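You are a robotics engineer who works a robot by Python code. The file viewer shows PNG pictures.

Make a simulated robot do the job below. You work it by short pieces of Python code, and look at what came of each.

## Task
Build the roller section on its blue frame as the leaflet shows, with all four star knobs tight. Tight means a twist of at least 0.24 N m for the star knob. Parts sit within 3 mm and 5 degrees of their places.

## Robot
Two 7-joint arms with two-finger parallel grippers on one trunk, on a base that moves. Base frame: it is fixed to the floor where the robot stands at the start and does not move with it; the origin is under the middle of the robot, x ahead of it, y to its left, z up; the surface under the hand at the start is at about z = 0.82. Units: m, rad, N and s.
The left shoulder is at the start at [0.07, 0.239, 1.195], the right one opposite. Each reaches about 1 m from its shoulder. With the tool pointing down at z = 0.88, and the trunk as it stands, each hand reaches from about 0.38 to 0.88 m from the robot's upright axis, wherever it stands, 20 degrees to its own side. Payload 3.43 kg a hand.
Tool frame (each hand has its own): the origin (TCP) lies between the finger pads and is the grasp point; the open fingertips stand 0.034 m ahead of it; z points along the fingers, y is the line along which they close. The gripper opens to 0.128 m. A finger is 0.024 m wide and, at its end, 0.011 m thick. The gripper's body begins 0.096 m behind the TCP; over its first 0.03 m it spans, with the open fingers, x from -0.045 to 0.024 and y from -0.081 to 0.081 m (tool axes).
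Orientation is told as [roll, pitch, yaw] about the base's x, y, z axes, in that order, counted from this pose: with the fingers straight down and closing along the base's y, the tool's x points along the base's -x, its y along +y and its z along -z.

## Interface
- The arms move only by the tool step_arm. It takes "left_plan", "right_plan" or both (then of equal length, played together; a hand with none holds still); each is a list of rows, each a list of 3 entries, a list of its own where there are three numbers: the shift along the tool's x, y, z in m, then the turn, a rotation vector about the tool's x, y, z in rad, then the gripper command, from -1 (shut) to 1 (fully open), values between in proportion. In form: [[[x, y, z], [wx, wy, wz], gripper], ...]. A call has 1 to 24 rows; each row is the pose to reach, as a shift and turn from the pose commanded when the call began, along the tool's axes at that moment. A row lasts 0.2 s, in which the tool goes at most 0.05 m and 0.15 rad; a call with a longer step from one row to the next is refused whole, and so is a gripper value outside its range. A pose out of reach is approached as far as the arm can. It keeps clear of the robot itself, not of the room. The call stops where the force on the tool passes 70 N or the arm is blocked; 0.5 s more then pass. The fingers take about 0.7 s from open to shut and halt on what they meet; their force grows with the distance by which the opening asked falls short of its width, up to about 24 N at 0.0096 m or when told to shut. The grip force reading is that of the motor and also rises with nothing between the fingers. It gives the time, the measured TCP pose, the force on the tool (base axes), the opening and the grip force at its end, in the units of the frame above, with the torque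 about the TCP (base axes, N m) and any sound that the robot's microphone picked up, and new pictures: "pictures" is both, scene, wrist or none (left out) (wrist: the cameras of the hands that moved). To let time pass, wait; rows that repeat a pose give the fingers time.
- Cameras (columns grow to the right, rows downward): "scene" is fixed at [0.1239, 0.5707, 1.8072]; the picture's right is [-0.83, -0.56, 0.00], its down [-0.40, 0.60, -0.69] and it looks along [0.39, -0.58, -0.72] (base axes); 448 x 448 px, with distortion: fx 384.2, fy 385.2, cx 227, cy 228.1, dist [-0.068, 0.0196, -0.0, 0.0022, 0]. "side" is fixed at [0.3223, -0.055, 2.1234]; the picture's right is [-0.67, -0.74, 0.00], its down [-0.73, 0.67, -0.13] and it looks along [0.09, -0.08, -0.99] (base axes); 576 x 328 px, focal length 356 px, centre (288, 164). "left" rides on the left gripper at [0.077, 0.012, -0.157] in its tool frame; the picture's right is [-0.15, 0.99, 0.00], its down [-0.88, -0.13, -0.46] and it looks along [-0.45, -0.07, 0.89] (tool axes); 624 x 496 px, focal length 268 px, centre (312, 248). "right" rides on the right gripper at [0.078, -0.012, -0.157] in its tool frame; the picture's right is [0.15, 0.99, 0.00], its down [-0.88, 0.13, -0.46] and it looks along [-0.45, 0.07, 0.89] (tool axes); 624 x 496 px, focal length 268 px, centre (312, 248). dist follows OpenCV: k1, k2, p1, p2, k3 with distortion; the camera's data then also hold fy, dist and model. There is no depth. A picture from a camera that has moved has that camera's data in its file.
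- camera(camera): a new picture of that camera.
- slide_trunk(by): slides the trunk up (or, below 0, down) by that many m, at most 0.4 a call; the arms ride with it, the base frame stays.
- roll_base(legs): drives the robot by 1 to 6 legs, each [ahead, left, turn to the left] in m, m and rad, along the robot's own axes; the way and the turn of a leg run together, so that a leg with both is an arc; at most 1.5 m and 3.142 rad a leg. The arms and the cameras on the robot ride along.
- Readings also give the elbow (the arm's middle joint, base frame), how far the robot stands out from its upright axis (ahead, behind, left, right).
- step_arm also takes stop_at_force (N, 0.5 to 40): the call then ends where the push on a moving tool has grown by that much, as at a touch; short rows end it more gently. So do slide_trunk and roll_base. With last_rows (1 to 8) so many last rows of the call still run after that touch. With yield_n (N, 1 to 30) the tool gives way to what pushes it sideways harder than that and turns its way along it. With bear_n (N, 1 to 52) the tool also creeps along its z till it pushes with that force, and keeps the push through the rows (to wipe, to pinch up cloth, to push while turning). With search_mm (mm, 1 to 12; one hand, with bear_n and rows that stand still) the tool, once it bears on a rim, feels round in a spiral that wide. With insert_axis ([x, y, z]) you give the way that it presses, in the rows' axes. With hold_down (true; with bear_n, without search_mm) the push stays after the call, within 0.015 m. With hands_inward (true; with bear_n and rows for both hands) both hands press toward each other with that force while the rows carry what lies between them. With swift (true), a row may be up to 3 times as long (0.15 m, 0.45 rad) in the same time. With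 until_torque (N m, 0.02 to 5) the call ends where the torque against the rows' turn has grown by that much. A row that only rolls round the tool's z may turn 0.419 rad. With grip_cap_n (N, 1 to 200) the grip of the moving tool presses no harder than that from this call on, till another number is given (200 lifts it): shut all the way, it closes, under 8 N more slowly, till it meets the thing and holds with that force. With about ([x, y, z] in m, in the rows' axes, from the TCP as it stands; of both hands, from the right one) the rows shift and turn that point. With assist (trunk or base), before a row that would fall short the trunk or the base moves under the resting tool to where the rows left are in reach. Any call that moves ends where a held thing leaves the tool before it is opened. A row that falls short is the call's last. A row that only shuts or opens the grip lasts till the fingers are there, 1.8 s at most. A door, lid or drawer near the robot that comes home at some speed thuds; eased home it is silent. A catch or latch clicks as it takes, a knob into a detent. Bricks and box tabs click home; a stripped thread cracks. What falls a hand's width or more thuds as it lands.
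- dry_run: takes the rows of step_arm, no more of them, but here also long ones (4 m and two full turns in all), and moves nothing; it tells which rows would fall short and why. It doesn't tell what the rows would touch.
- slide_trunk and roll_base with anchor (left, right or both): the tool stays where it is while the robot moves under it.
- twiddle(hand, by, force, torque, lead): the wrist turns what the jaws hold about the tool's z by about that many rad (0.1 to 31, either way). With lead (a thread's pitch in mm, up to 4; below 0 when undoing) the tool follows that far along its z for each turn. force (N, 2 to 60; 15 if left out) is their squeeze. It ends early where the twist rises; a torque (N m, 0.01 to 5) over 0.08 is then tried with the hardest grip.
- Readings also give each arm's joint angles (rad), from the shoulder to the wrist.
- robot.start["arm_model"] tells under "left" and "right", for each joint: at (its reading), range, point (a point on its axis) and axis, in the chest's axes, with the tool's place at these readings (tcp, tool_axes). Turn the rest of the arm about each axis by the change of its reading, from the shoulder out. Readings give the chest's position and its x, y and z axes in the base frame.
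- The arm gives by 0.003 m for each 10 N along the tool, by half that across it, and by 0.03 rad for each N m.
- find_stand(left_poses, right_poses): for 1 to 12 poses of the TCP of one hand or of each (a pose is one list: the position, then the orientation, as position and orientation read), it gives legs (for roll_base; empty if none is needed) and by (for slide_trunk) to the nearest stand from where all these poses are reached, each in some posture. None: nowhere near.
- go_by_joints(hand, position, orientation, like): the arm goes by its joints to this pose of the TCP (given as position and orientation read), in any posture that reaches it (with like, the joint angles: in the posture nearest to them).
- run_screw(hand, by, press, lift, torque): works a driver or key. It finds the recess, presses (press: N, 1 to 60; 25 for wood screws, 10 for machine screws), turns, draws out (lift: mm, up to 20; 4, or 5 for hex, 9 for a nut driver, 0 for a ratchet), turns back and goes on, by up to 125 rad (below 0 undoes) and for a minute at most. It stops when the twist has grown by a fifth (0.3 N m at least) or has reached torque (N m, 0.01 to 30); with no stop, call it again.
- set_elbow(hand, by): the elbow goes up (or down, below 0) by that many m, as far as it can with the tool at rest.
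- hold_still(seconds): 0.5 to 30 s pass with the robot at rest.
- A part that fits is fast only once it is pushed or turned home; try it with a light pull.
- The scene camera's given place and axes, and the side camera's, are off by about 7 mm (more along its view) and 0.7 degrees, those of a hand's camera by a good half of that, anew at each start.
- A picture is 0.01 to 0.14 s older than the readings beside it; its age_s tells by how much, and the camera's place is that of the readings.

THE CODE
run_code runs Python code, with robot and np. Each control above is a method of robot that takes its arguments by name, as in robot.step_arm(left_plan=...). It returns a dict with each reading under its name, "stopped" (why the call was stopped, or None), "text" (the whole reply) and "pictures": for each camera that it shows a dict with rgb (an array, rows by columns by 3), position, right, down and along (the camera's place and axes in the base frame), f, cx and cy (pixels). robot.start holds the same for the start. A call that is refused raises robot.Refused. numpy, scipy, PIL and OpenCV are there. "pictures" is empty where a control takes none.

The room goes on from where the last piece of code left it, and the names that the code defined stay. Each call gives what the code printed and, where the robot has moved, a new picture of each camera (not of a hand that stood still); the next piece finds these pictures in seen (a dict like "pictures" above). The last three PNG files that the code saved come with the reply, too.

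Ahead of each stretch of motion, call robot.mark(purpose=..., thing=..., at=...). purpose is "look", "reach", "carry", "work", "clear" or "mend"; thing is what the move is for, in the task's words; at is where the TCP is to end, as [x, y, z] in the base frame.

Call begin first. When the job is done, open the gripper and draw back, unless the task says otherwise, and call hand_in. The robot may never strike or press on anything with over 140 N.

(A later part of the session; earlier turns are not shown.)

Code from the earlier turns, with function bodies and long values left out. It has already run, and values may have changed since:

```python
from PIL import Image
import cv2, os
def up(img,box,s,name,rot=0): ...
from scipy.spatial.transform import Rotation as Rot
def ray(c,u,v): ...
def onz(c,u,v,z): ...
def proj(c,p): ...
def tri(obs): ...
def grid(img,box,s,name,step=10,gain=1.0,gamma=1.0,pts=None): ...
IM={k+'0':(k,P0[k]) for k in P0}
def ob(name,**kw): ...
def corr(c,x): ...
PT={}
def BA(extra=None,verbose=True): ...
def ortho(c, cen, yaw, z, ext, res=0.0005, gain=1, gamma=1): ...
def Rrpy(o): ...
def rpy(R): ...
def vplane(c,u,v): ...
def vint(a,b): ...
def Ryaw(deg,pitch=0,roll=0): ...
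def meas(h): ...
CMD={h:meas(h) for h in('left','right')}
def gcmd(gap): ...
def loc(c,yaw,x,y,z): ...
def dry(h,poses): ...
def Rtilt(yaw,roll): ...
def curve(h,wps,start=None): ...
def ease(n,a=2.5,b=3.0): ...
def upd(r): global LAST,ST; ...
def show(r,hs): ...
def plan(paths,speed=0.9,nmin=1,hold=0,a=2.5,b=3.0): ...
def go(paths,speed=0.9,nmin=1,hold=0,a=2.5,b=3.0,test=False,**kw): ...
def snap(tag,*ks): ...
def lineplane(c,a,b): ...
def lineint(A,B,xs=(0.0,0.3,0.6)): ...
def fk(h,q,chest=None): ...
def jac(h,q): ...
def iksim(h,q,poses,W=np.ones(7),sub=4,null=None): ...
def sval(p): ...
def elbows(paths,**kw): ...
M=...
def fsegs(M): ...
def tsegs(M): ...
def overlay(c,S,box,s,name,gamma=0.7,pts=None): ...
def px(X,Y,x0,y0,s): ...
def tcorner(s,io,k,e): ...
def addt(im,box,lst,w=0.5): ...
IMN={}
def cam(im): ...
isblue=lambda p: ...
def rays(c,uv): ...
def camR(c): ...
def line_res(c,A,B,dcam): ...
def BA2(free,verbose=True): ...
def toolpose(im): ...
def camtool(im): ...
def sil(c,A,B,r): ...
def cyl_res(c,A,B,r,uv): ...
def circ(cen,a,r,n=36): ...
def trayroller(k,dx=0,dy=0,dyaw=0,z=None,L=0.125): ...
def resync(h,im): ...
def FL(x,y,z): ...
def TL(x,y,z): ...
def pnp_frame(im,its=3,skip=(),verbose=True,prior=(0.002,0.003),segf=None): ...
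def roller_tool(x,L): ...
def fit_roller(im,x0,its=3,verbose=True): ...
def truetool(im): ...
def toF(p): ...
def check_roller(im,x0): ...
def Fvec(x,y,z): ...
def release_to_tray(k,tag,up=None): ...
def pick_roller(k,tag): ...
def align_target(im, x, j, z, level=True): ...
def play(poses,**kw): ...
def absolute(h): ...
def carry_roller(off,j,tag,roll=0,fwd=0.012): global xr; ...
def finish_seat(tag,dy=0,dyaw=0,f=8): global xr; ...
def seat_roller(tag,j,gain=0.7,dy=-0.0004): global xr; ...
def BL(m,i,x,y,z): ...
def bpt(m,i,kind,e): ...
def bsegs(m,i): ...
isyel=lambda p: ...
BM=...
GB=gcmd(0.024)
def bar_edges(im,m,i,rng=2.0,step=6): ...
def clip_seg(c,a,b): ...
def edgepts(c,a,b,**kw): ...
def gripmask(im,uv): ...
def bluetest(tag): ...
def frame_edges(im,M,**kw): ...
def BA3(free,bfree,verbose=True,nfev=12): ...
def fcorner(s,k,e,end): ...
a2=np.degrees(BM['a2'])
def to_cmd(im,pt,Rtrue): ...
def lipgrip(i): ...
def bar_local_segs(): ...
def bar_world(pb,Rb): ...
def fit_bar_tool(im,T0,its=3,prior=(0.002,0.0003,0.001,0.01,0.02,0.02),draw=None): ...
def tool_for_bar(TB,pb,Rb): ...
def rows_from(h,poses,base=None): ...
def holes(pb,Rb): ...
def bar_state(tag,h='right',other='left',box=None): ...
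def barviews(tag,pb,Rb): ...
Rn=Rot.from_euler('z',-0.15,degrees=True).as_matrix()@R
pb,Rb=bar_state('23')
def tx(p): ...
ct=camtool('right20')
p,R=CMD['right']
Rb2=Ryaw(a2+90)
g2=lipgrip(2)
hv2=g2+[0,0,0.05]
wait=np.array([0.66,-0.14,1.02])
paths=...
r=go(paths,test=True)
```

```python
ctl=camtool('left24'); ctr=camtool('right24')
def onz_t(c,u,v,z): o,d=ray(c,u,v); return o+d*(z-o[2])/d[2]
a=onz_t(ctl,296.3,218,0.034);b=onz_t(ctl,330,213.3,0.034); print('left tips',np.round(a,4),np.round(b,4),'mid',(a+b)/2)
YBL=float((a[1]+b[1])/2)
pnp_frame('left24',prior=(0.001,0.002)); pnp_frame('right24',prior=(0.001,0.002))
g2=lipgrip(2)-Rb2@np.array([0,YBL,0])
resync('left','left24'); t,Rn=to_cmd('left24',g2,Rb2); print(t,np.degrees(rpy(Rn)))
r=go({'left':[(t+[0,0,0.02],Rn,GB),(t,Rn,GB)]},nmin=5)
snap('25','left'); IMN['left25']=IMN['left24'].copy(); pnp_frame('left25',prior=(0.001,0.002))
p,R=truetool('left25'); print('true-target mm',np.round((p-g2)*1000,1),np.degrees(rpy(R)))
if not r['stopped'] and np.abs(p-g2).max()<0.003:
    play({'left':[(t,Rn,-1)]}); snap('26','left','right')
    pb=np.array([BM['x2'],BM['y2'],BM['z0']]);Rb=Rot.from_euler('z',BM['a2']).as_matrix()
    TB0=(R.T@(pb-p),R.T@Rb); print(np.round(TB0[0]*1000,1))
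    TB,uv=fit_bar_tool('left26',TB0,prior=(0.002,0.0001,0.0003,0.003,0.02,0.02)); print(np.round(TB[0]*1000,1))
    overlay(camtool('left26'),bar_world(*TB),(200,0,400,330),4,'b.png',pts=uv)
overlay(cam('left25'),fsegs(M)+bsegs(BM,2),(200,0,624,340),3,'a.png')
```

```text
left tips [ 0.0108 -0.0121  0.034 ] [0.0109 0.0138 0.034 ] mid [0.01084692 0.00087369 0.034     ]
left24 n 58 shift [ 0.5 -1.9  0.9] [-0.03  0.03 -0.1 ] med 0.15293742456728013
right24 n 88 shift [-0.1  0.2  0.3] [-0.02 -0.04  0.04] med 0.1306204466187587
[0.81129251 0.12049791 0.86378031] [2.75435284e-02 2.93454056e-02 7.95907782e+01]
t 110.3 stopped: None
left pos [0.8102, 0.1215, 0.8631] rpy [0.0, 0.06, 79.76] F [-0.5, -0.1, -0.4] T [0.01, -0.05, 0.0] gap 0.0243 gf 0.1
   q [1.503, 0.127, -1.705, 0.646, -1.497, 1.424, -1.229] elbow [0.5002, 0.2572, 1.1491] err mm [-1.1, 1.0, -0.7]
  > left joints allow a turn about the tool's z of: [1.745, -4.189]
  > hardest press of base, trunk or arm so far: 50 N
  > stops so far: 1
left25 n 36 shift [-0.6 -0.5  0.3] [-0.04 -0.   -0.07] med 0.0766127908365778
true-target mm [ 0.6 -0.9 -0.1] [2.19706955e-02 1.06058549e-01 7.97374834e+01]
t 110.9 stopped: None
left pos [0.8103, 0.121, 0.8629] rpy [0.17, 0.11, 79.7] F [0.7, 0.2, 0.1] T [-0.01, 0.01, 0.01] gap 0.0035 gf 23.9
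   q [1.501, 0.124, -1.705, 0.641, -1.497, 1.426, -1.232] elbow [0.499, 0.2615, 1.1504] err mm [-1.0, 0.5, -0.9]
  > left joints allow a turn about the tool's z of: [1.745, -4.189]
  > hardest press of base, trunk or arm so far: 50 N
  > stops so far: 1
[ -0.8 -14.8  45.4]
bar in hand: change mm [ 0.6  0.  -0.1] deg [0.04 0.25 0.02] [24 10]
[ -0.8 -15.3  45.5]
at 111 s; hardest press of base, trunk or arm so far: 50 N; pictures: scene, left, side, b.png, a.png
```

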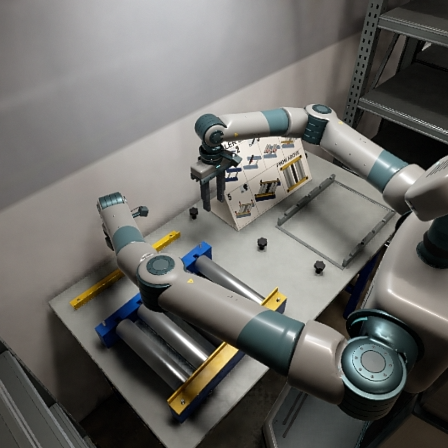

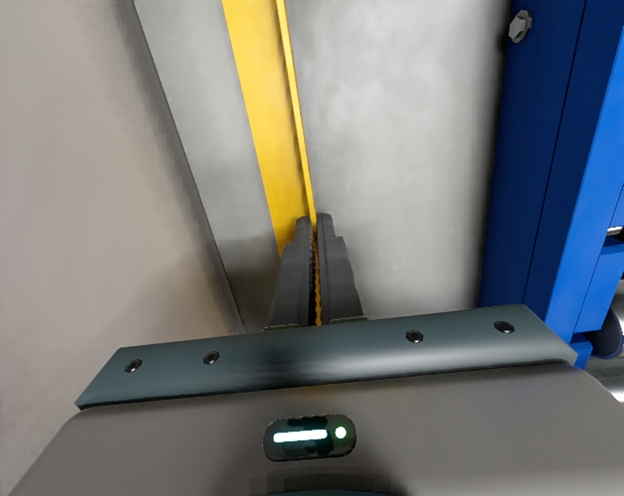

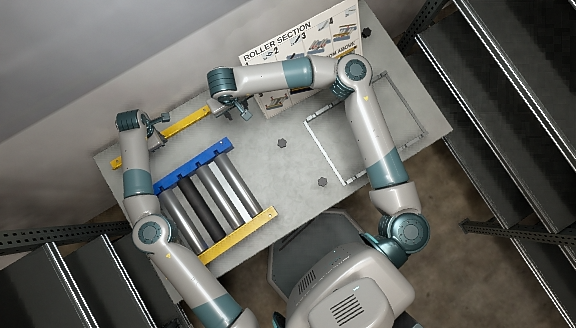

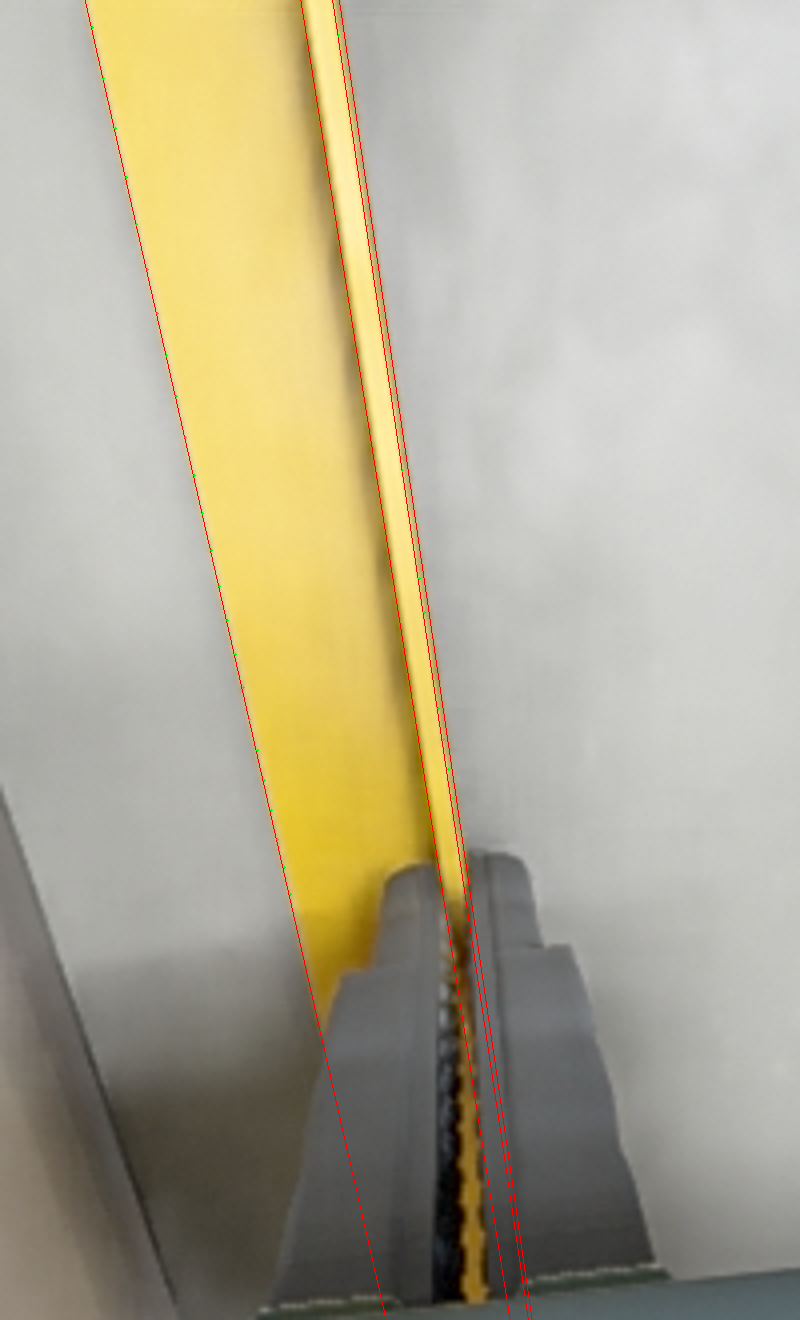

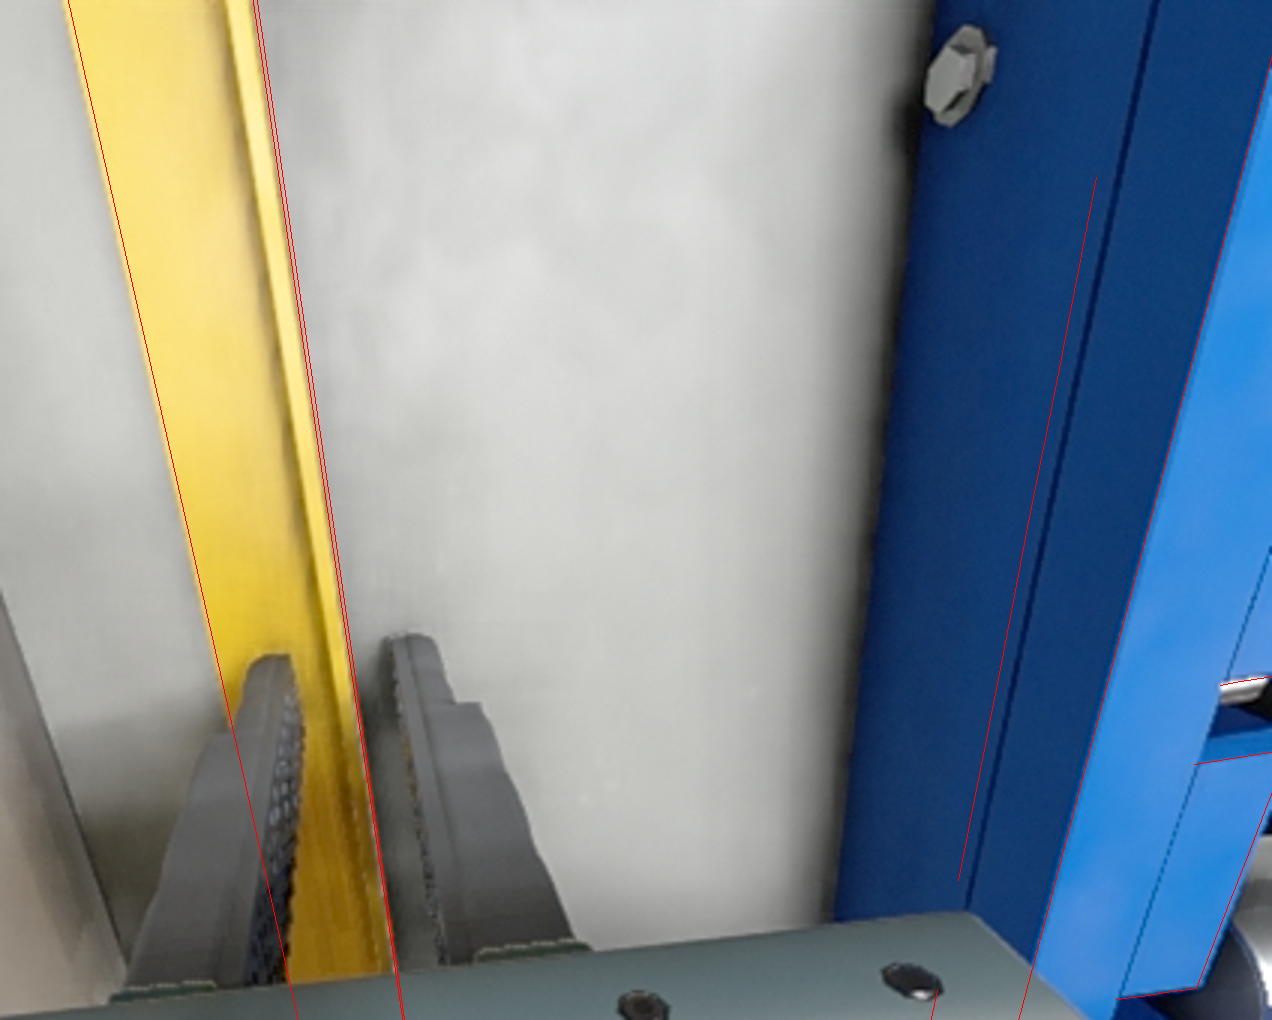

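```python
Rfar=Rot.from_euler('z',M['fyaw']).as_matrix()
hv,Rh=tool_for_bar(TB,FL(0.146,0,0.915),Rfar); print(hv,np.degrees(rpy(Rh)))
resync('left','left26'); absolute('left'); p,R=CMD['left']
paths={'left':[(p+[-0.003,0,0.04],R,-1),(p+[-0.04,0.008,0.1],R,-1),(hv+[0.04,-0.005,0.017],Rh,-1),(hv,Rh,-1)]}
elbows(paths,speed=0.7)
r=go(paths,speed=0.7,test=True)
if 'every row' in r['text']:
    robot.mark(purpose='carry',thing='second yellow bar',at=(hv-[0,0,0.0245]).tolist())
    go(paths,speed=0.7,a=3,b=4)
    snap('27','right','left','side','scene')
    pnp_frame('left27',prior=(0.001,0.002)); IMN['right27']=IMN['right24'].copy()
    print(IM['right27'][1]['position']-IM['right24'][1]['position'])
    pb,Rb=bar_state('27',h='left')
    def studs(): return sum([circ(FL(s*0.152,e*0.185,0.9045),np.array([0,0,1.]),0.0035,12) for s in(-1,1) for e in(-1,1)],[])
    overlay(cam('left27'),fsegs(M)+bar_world(pb,Rb),(200,0,624,340),3,'a.png')
    overlay(cam('right27'),fsegs(M)+bar_world(pb,Rb)+holes(pb,Rb)+studs(),(365,125,495,215),9,'b.png')
```

```text
[0.64426829 0.15111211 0.96041842] [-0.23267514  0.14717833 82.20786356]
left elbow s [0.335, 0.342, 0.359, 0.387, 0.422, 0.453, 0.479, 0.496, 0.504, 0.507] end [0.455 0.432 1.219] q [ 1.68  0.54 -1.7   1.62 -1.49  1.49 -0.63]
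10 rows every row is in reach
t 114.1 stopped: None
left pos [0.6442, 0.152, 0.96] rpy [-0.06, 0.4, 82.05] F [0.1, -0.2, -2.6] T [0.02, 0.02, -0.02] gap 0.0035 gf 23.8
   q [1.688, 0.552, -1.703, 1.644, -1.477, 1.485, -0.623] elbow [0.4532, 0.4322, 1.2253] err mm [-0.1, 0.9, -0.4]
  > left joints allow a turn about the tool's z of: [2.269, -3.665]
  > hardest press of base, trunk or arm so far: 50 N
  > stops so far: 1
left27 n 4 shift [ 0.  0. -0.] [ 0. -0.  0.] med 1.181480119600263
[0.0018 0.0012 0.0008]
holes [[150.5, -184.9, 915.0], [151.3, 185.1, 913.5]]
by reading [[150.5, -184.9, 915.0], [151.3, 185.1, 913.5]]
at 114 s; hardest press of base, trunk or arm so far: 50 N; pictures: scene, left, side, a.png, b.png
```

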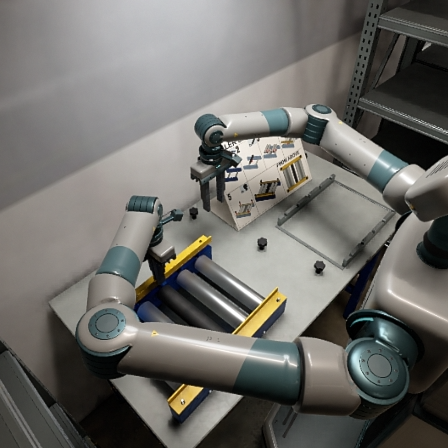

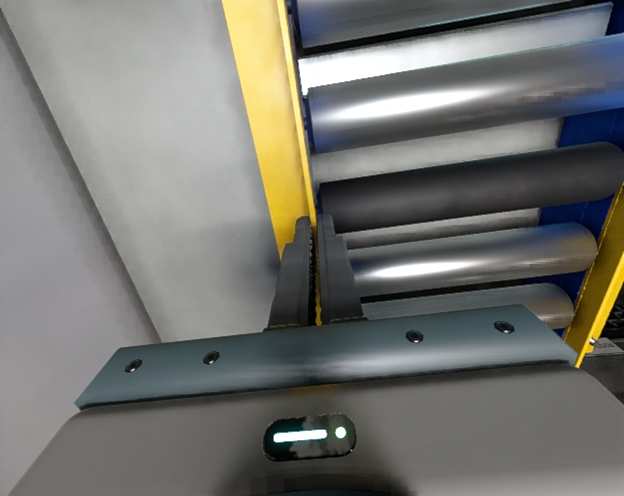

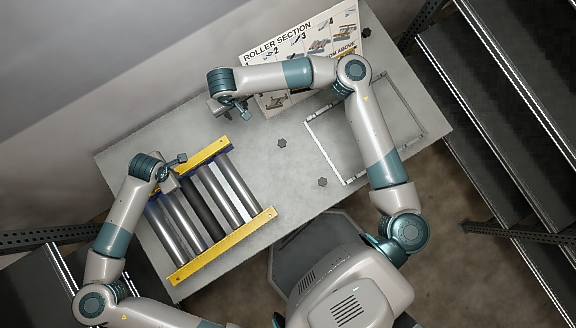

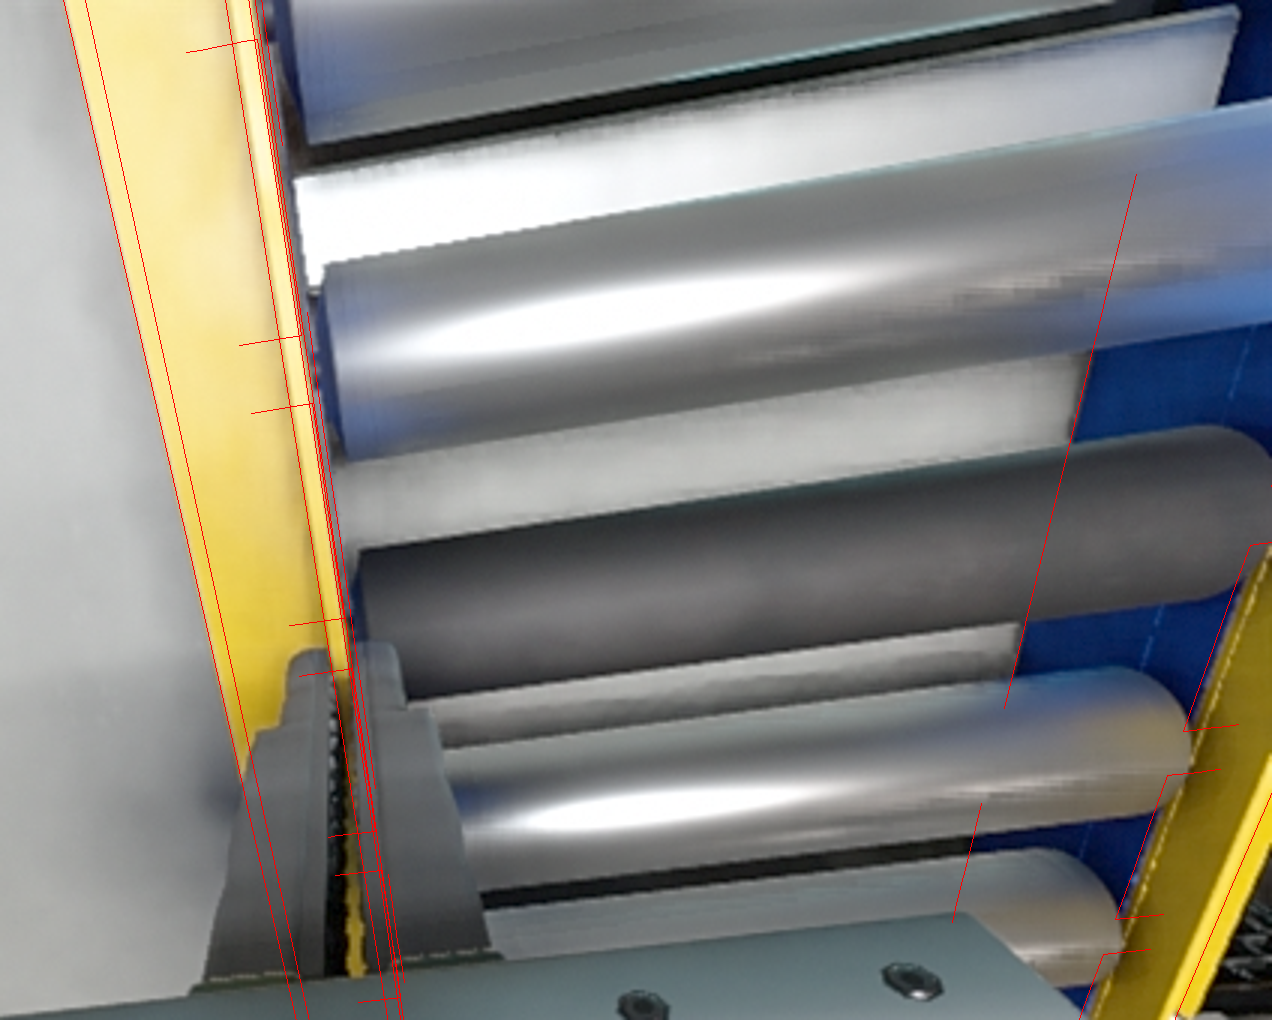

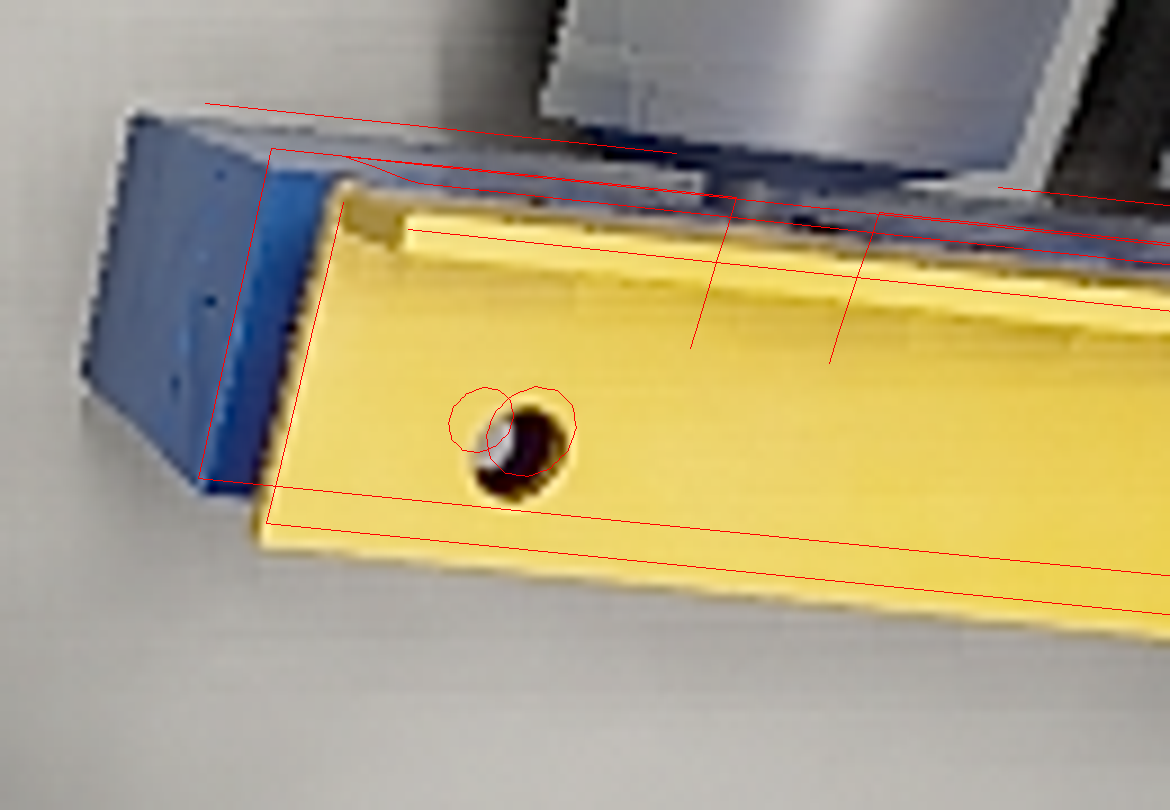

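```python
def imreg(im,ref,boxes):
    # pose of im from small image shifts against ref (same camera, nearly the same place)
    A=cv2.cvtColor(IM[ref][1]['rgb'],cv2.COLOR_RGB2GRAY).astype(np.float32);B=cv2.cvtColor(IM[im][1]['rgb'],cv2.COLOR_RGB2GRAY).astype(np.float32); out=[]
    for x0,y0,x1,y1 in boxes:
        w=np.eye(2,3,dtype=np.float32)
        cc,w=cv2.findTransformECC(A[y0:y1,x0:x1],B[y0:y1,x0:x1],w,cv2.MOTION_TRANSLATION); out.append(np.round(w[:,2],2).tolist())
    print(im,'shifts',out); return np.mean(out,0)
def likeref(im,ref,sh):
    c=dict(cam(ref)); c['rgb']=IM[im][1]['rgb']; c.pop('F',None); c['cx']+=sh[0]; c['cy']+=sh[1]; return c
BX=[(220,0,280,55),(130,135,240,195),(262,250,305,290)]
imreg('right27','right24',BX)
resync('left','left27'); p,R=CMD['left']
Rn=Rot.from_euler('z',0.08,degrees=True).as_matrix()@R
go({'left':[(p+Fvec(0.0012,0.0008,-0.0055),Rn,-1)]},nmin=2)
snap('28','right','left','side')
pb,Rb=bar_state('28',h='left')
c=likeref('right28','right24',imreg('right28','right24',BX))
overlay(cam('left28'),fsegs(M)+bar_world(pb,Rb),(200,0,624,340),3,'a.png')
overlay(c,fsegs(M)+bar_world(pb,Rb)+holes(pb,Rb)+studs(),(365,125,465,205),11,'b.png')
```

```text
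right27 shifts [[-0.44999998807907104, -0.019999999552965164], [-0.44999998807907104, -0.05000000074505806], [-0.20000000298023224, -0.03999999910593033]]
t 114.9 stopped: None
left pos [0.6459, 0.1512, 0.9549] rpy [-0.06, 0.4, 82.05] F [1.1, -0.5, -0.9] T [-0.01, 0.04, -0.02] gap 0.0035 gf 24.0
   q [1.7, 0.546, -1.731, 1.634, -1.468, 1.464, -0.63] elbow [0.4518, 0.4321, 1.2237] err mm [1.3, -1.0, 0.7]
  > left joints allow a turn about the tool's z of: [2.269, -3.665]
  > hardest press of base, trunk or arm so far: 50 N
  > stops so far: 1
holes [[152.6, -185.6, 909.5], [152.6, 184.4, 908.4]]
by reading [[152.6, -185.6, 909.5], [152.6, 184.4, 908.4]]
right28 shifts [[-0.5400000214576721, 0.019999999552965164], [-0.5899999737739563, -0.0], [-0.25, 0.029999999329447746]]
at 115 s; hardest press of base, trunk or arm so far: 50 N; pictures: scene, left, side, a.png, b.png
```

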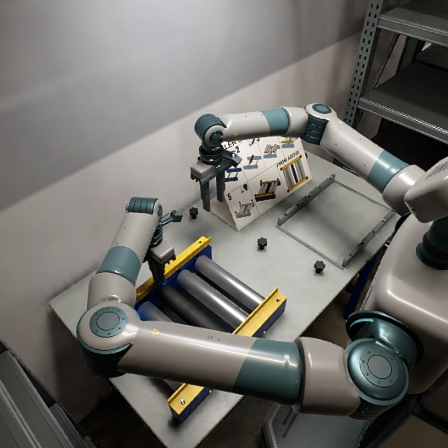

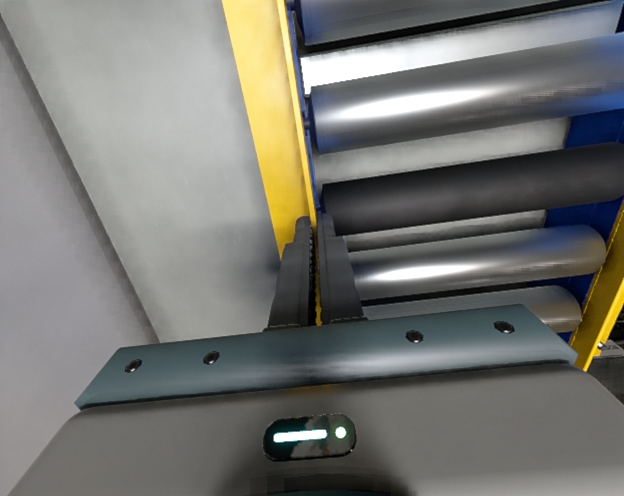

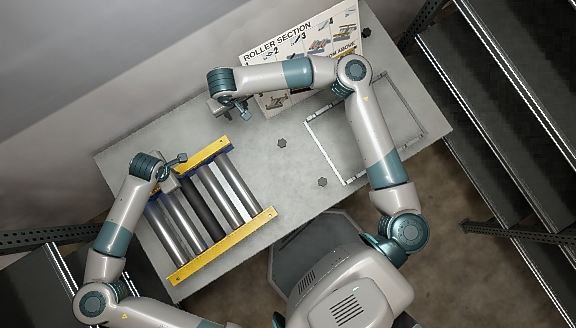

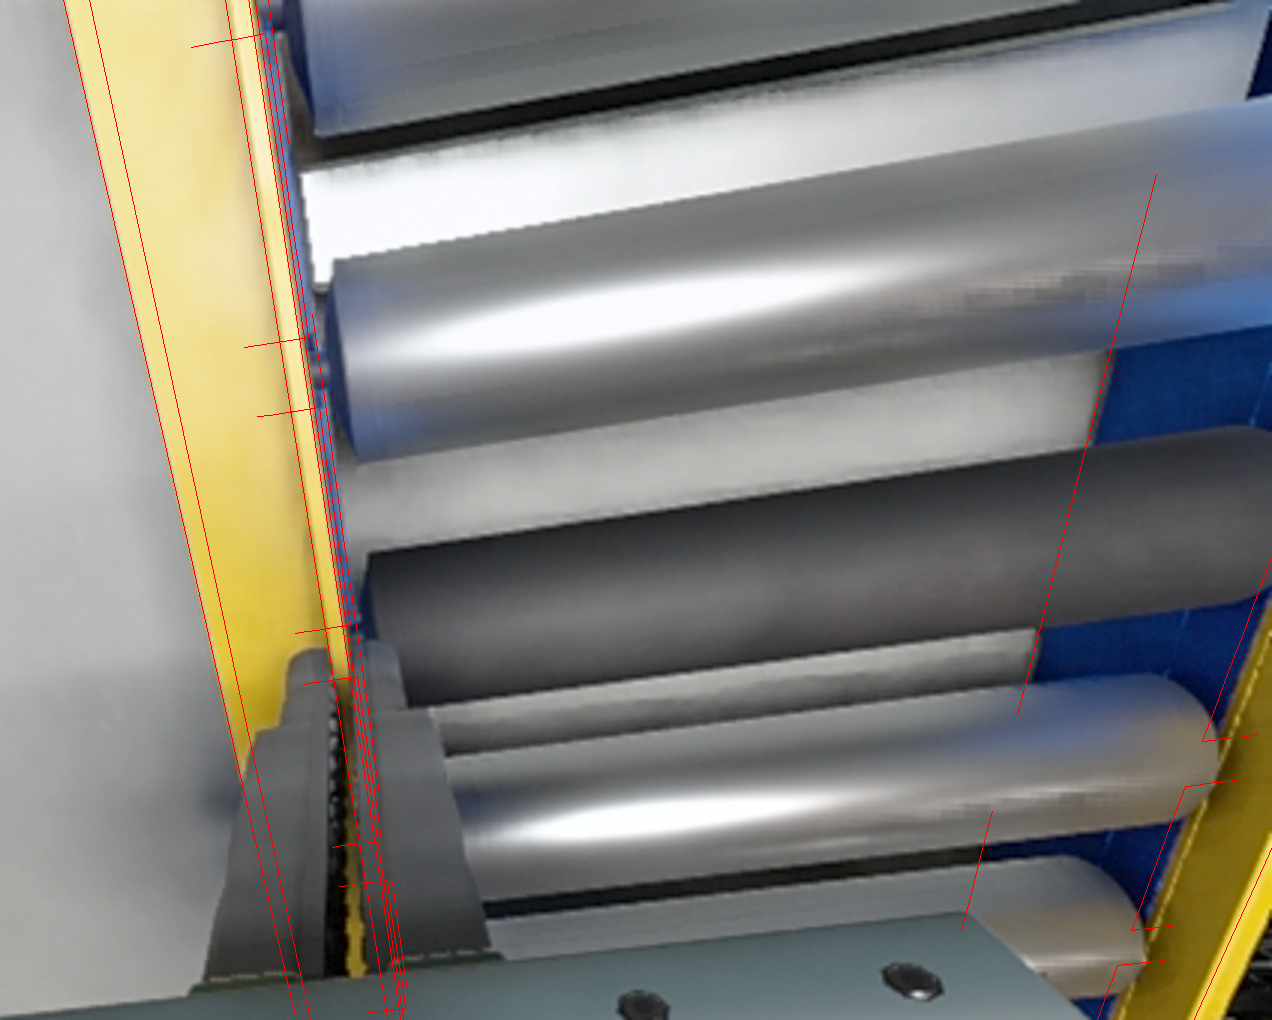

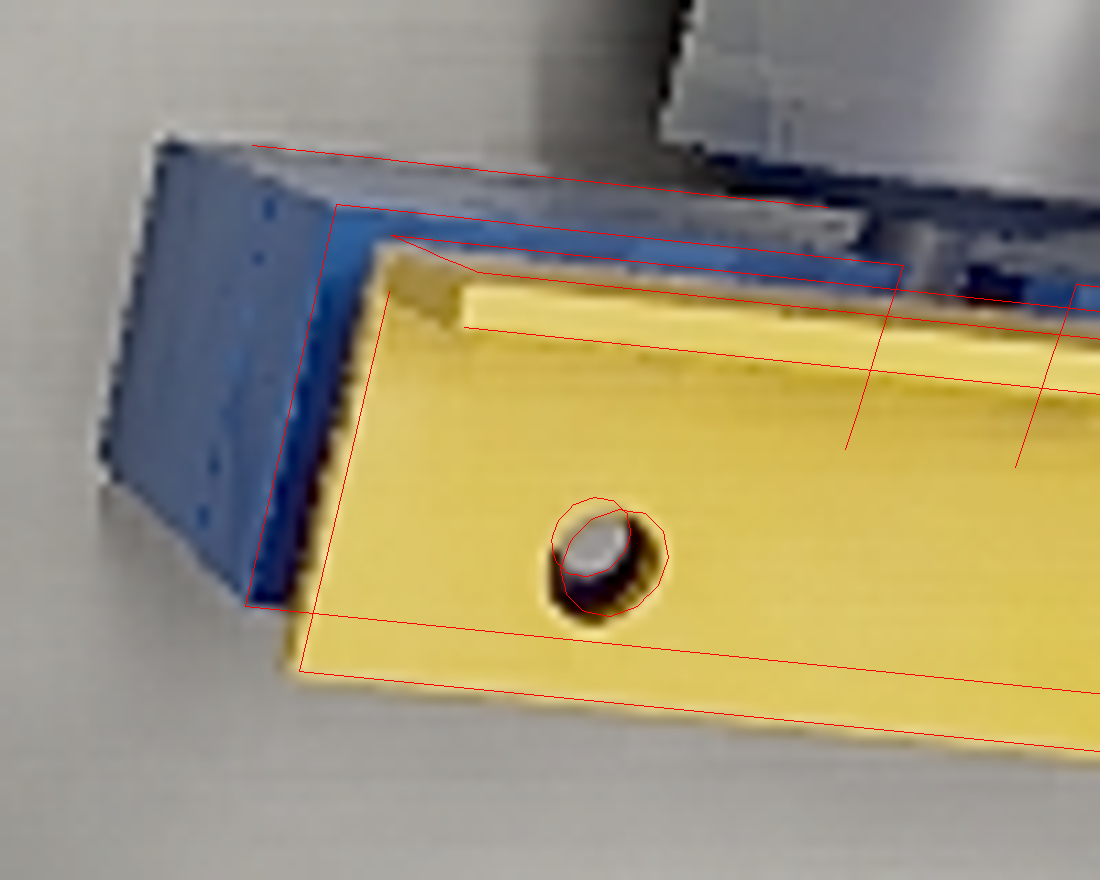

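```python
resync('left','left28'); p,R=CMD['left']
play({'left':[(p+Fvec(-0.0007,0.0013,-z),R,-1) for z in(0.0015,0.004,0.007,0.010,0.0125)]},stop_at_force=5)
snap('29','right','left','side')
pb,Rb=bar_state('29',h='left')
c=likeref('right29','right24',imreg('right29','right24',BX))
overlay(cam('left29'),fsegs(M)+bar_world(pb,Rb),(200,0,624,340),3,'a.png')
overlay(c,fsegs(M)+bar_world(pb,Rb)+holes(pb,Rb)+studs(),(365,125,624,225),5,'b.png')
overlay(cam('side29'),bar_world(pb,Rb),(115,180,165,220),16,'c.png',gamma=1)
```

```text
t 116.3 stopped: None
left pos [0.6443, 0.1529, 0.9441] rpy [-0.06, 0.46, 82.22] F [0.2, -0.3, -2.0] T [0.03, 0.03, 0.08] gap 0.0035 gf 24.2
   q [1.684, 0.548, -1.738, 1.637, -1.482, 1.449, -0.628] elbow [0.4527, 0.4335, 1.2194] err mm [-0.1, 1.0, 2.1]
  > left joints allow a turn about the tool's z of: [2.269, -3.665]
  > hardest press of base, trunk or arm so far: 50 N
  > stops so far: 1
holes [[152.0, -183.2, 898.2], [151.7, 186.8, 897.1]]
by reading [[152.0, -183.2, 898.2], [151.7, 186.8, 897.1]]
right29 shifts [[-0.4099999964237213, -0.07000000029802322], [-0.4000000059604645, -0.07000000029802322], [-0.15000000596046448, -0.009999999776482582]]
at 116 s; hardest press of base, trunk or arm so far: 50 N; pictures: scene, left, side, a.png, b.png, c.png
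```

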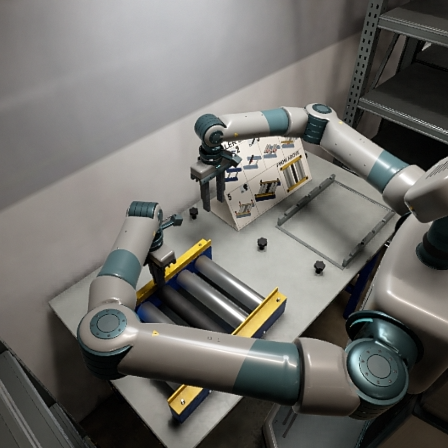

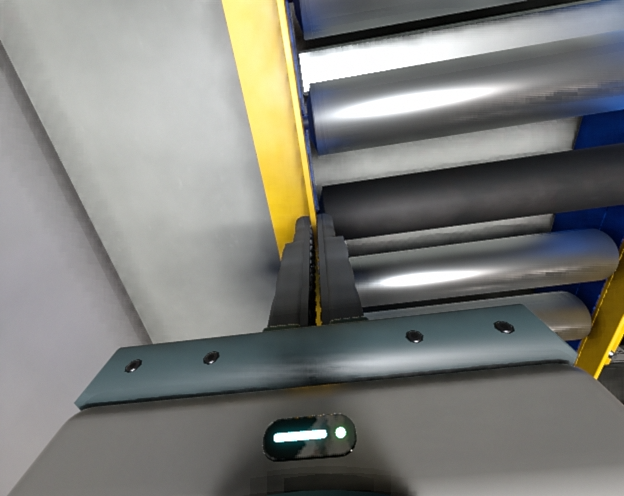

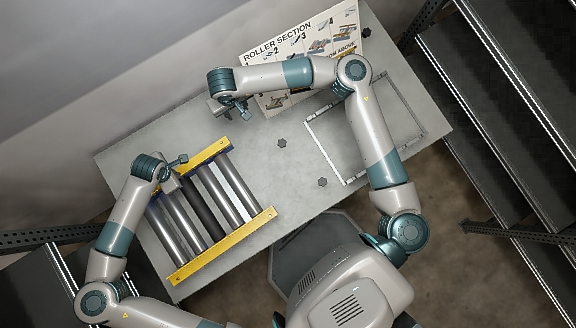

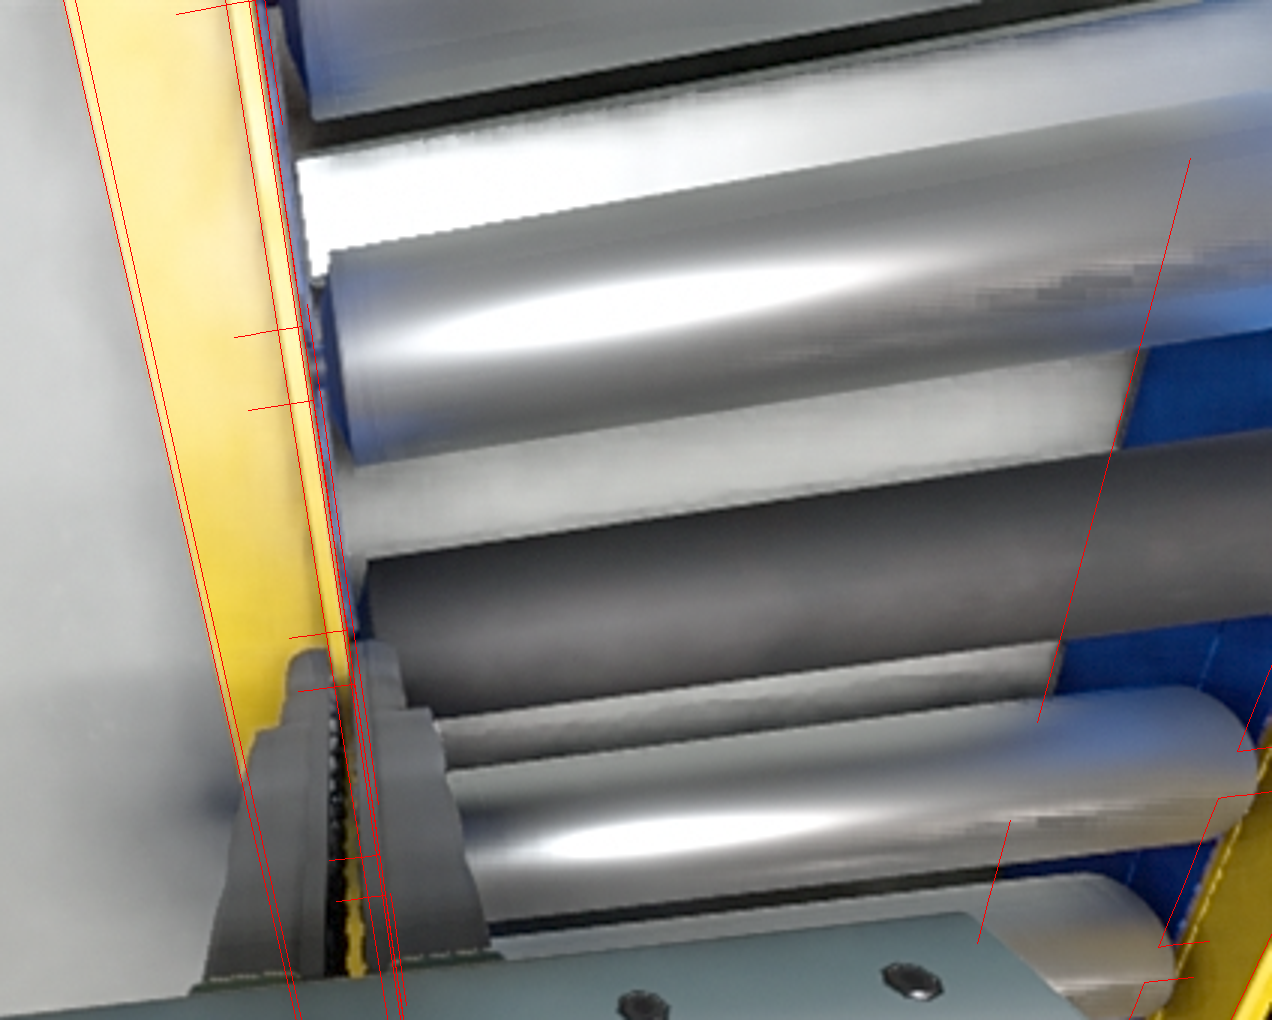

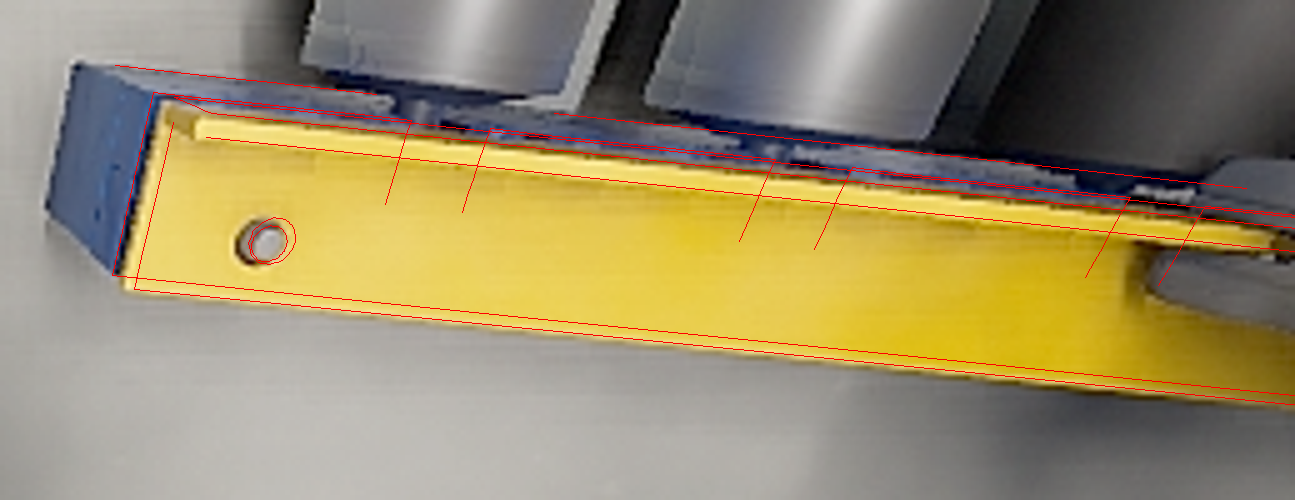

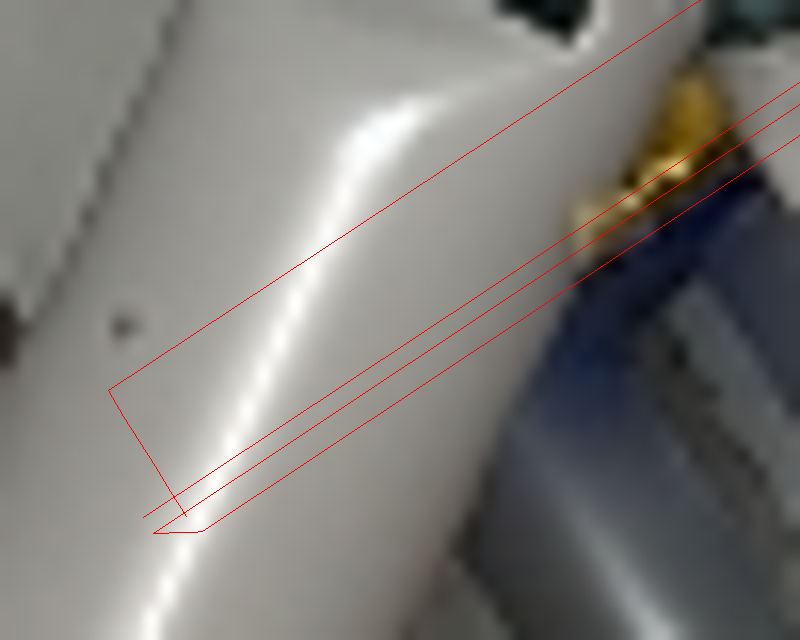

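```python
resync('left','left29'); p,R=CMD['left']
play({'left':[(p+Fvec(0,0,-0.003*k),R,-1) for k in range(1,4)]},stop_at_force=4)
snap('30','right','left','side','scene')
pb,Rb=bar_state('30',h='left')
ims=[]
for n,lst in (('kA',['right24','right16s','right1']),('kB',['right7','right11','right0']),('kC',['right24','left1','side30']),('kD',['right0','side30','scene30'])):
    row=[]
    for im in lst:
        row.append(np.array(ortho(cam(im),PT[n],0,0.852,(-0.035,0.035,-0.035,0.035),res=0.0002,gamma=0.6))[:350,:350])
    ims.append(np.vstack(row))
Image.fromarray(np.hstack(ims)).save('a.png')
```

```text
t 117.6 stopped: stopped in row 3 (left hand): the force on the tool changed by as much as was asked; the commanded pose now lies on the row's line, as far along as the tool got
left pos [0.6444, 0.1524, 0.9383] rpy [0.06, 0.11, 82.33] F [-1.6, 0.6, -1.8] T [0.14, 0.07, 0.01] gap 0.0035 gf 24.2
   q [1.677, 0.545, -1.74, 1.635, -1.489, 1.449, -0.627] elbow [0.4535, 0.4296, 1.2173] err mm [0.0, 0.0, 0.0]
  > left joints allow a turn about the tool's z of: [2.269, -3.665]
  > hardest press of base, trunk or arm so far: 50 N
  > stops so far: 1
  > stopped in row 3 (left hand): the force on the tool changed by as much as was asked; the commanded pose now lies on the row's line, as far along as the tool got
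holes [[153.2, -183.0, 891.3], [153.1, 187.0, 891.6]]
by reading [[153.2, -183.0, 891.3], [153.1, 187.0, 891.6]]
at 118 s; hardest press of base, trunk or arm so far: 50 N; pictures: scene, left, side, a.png
```

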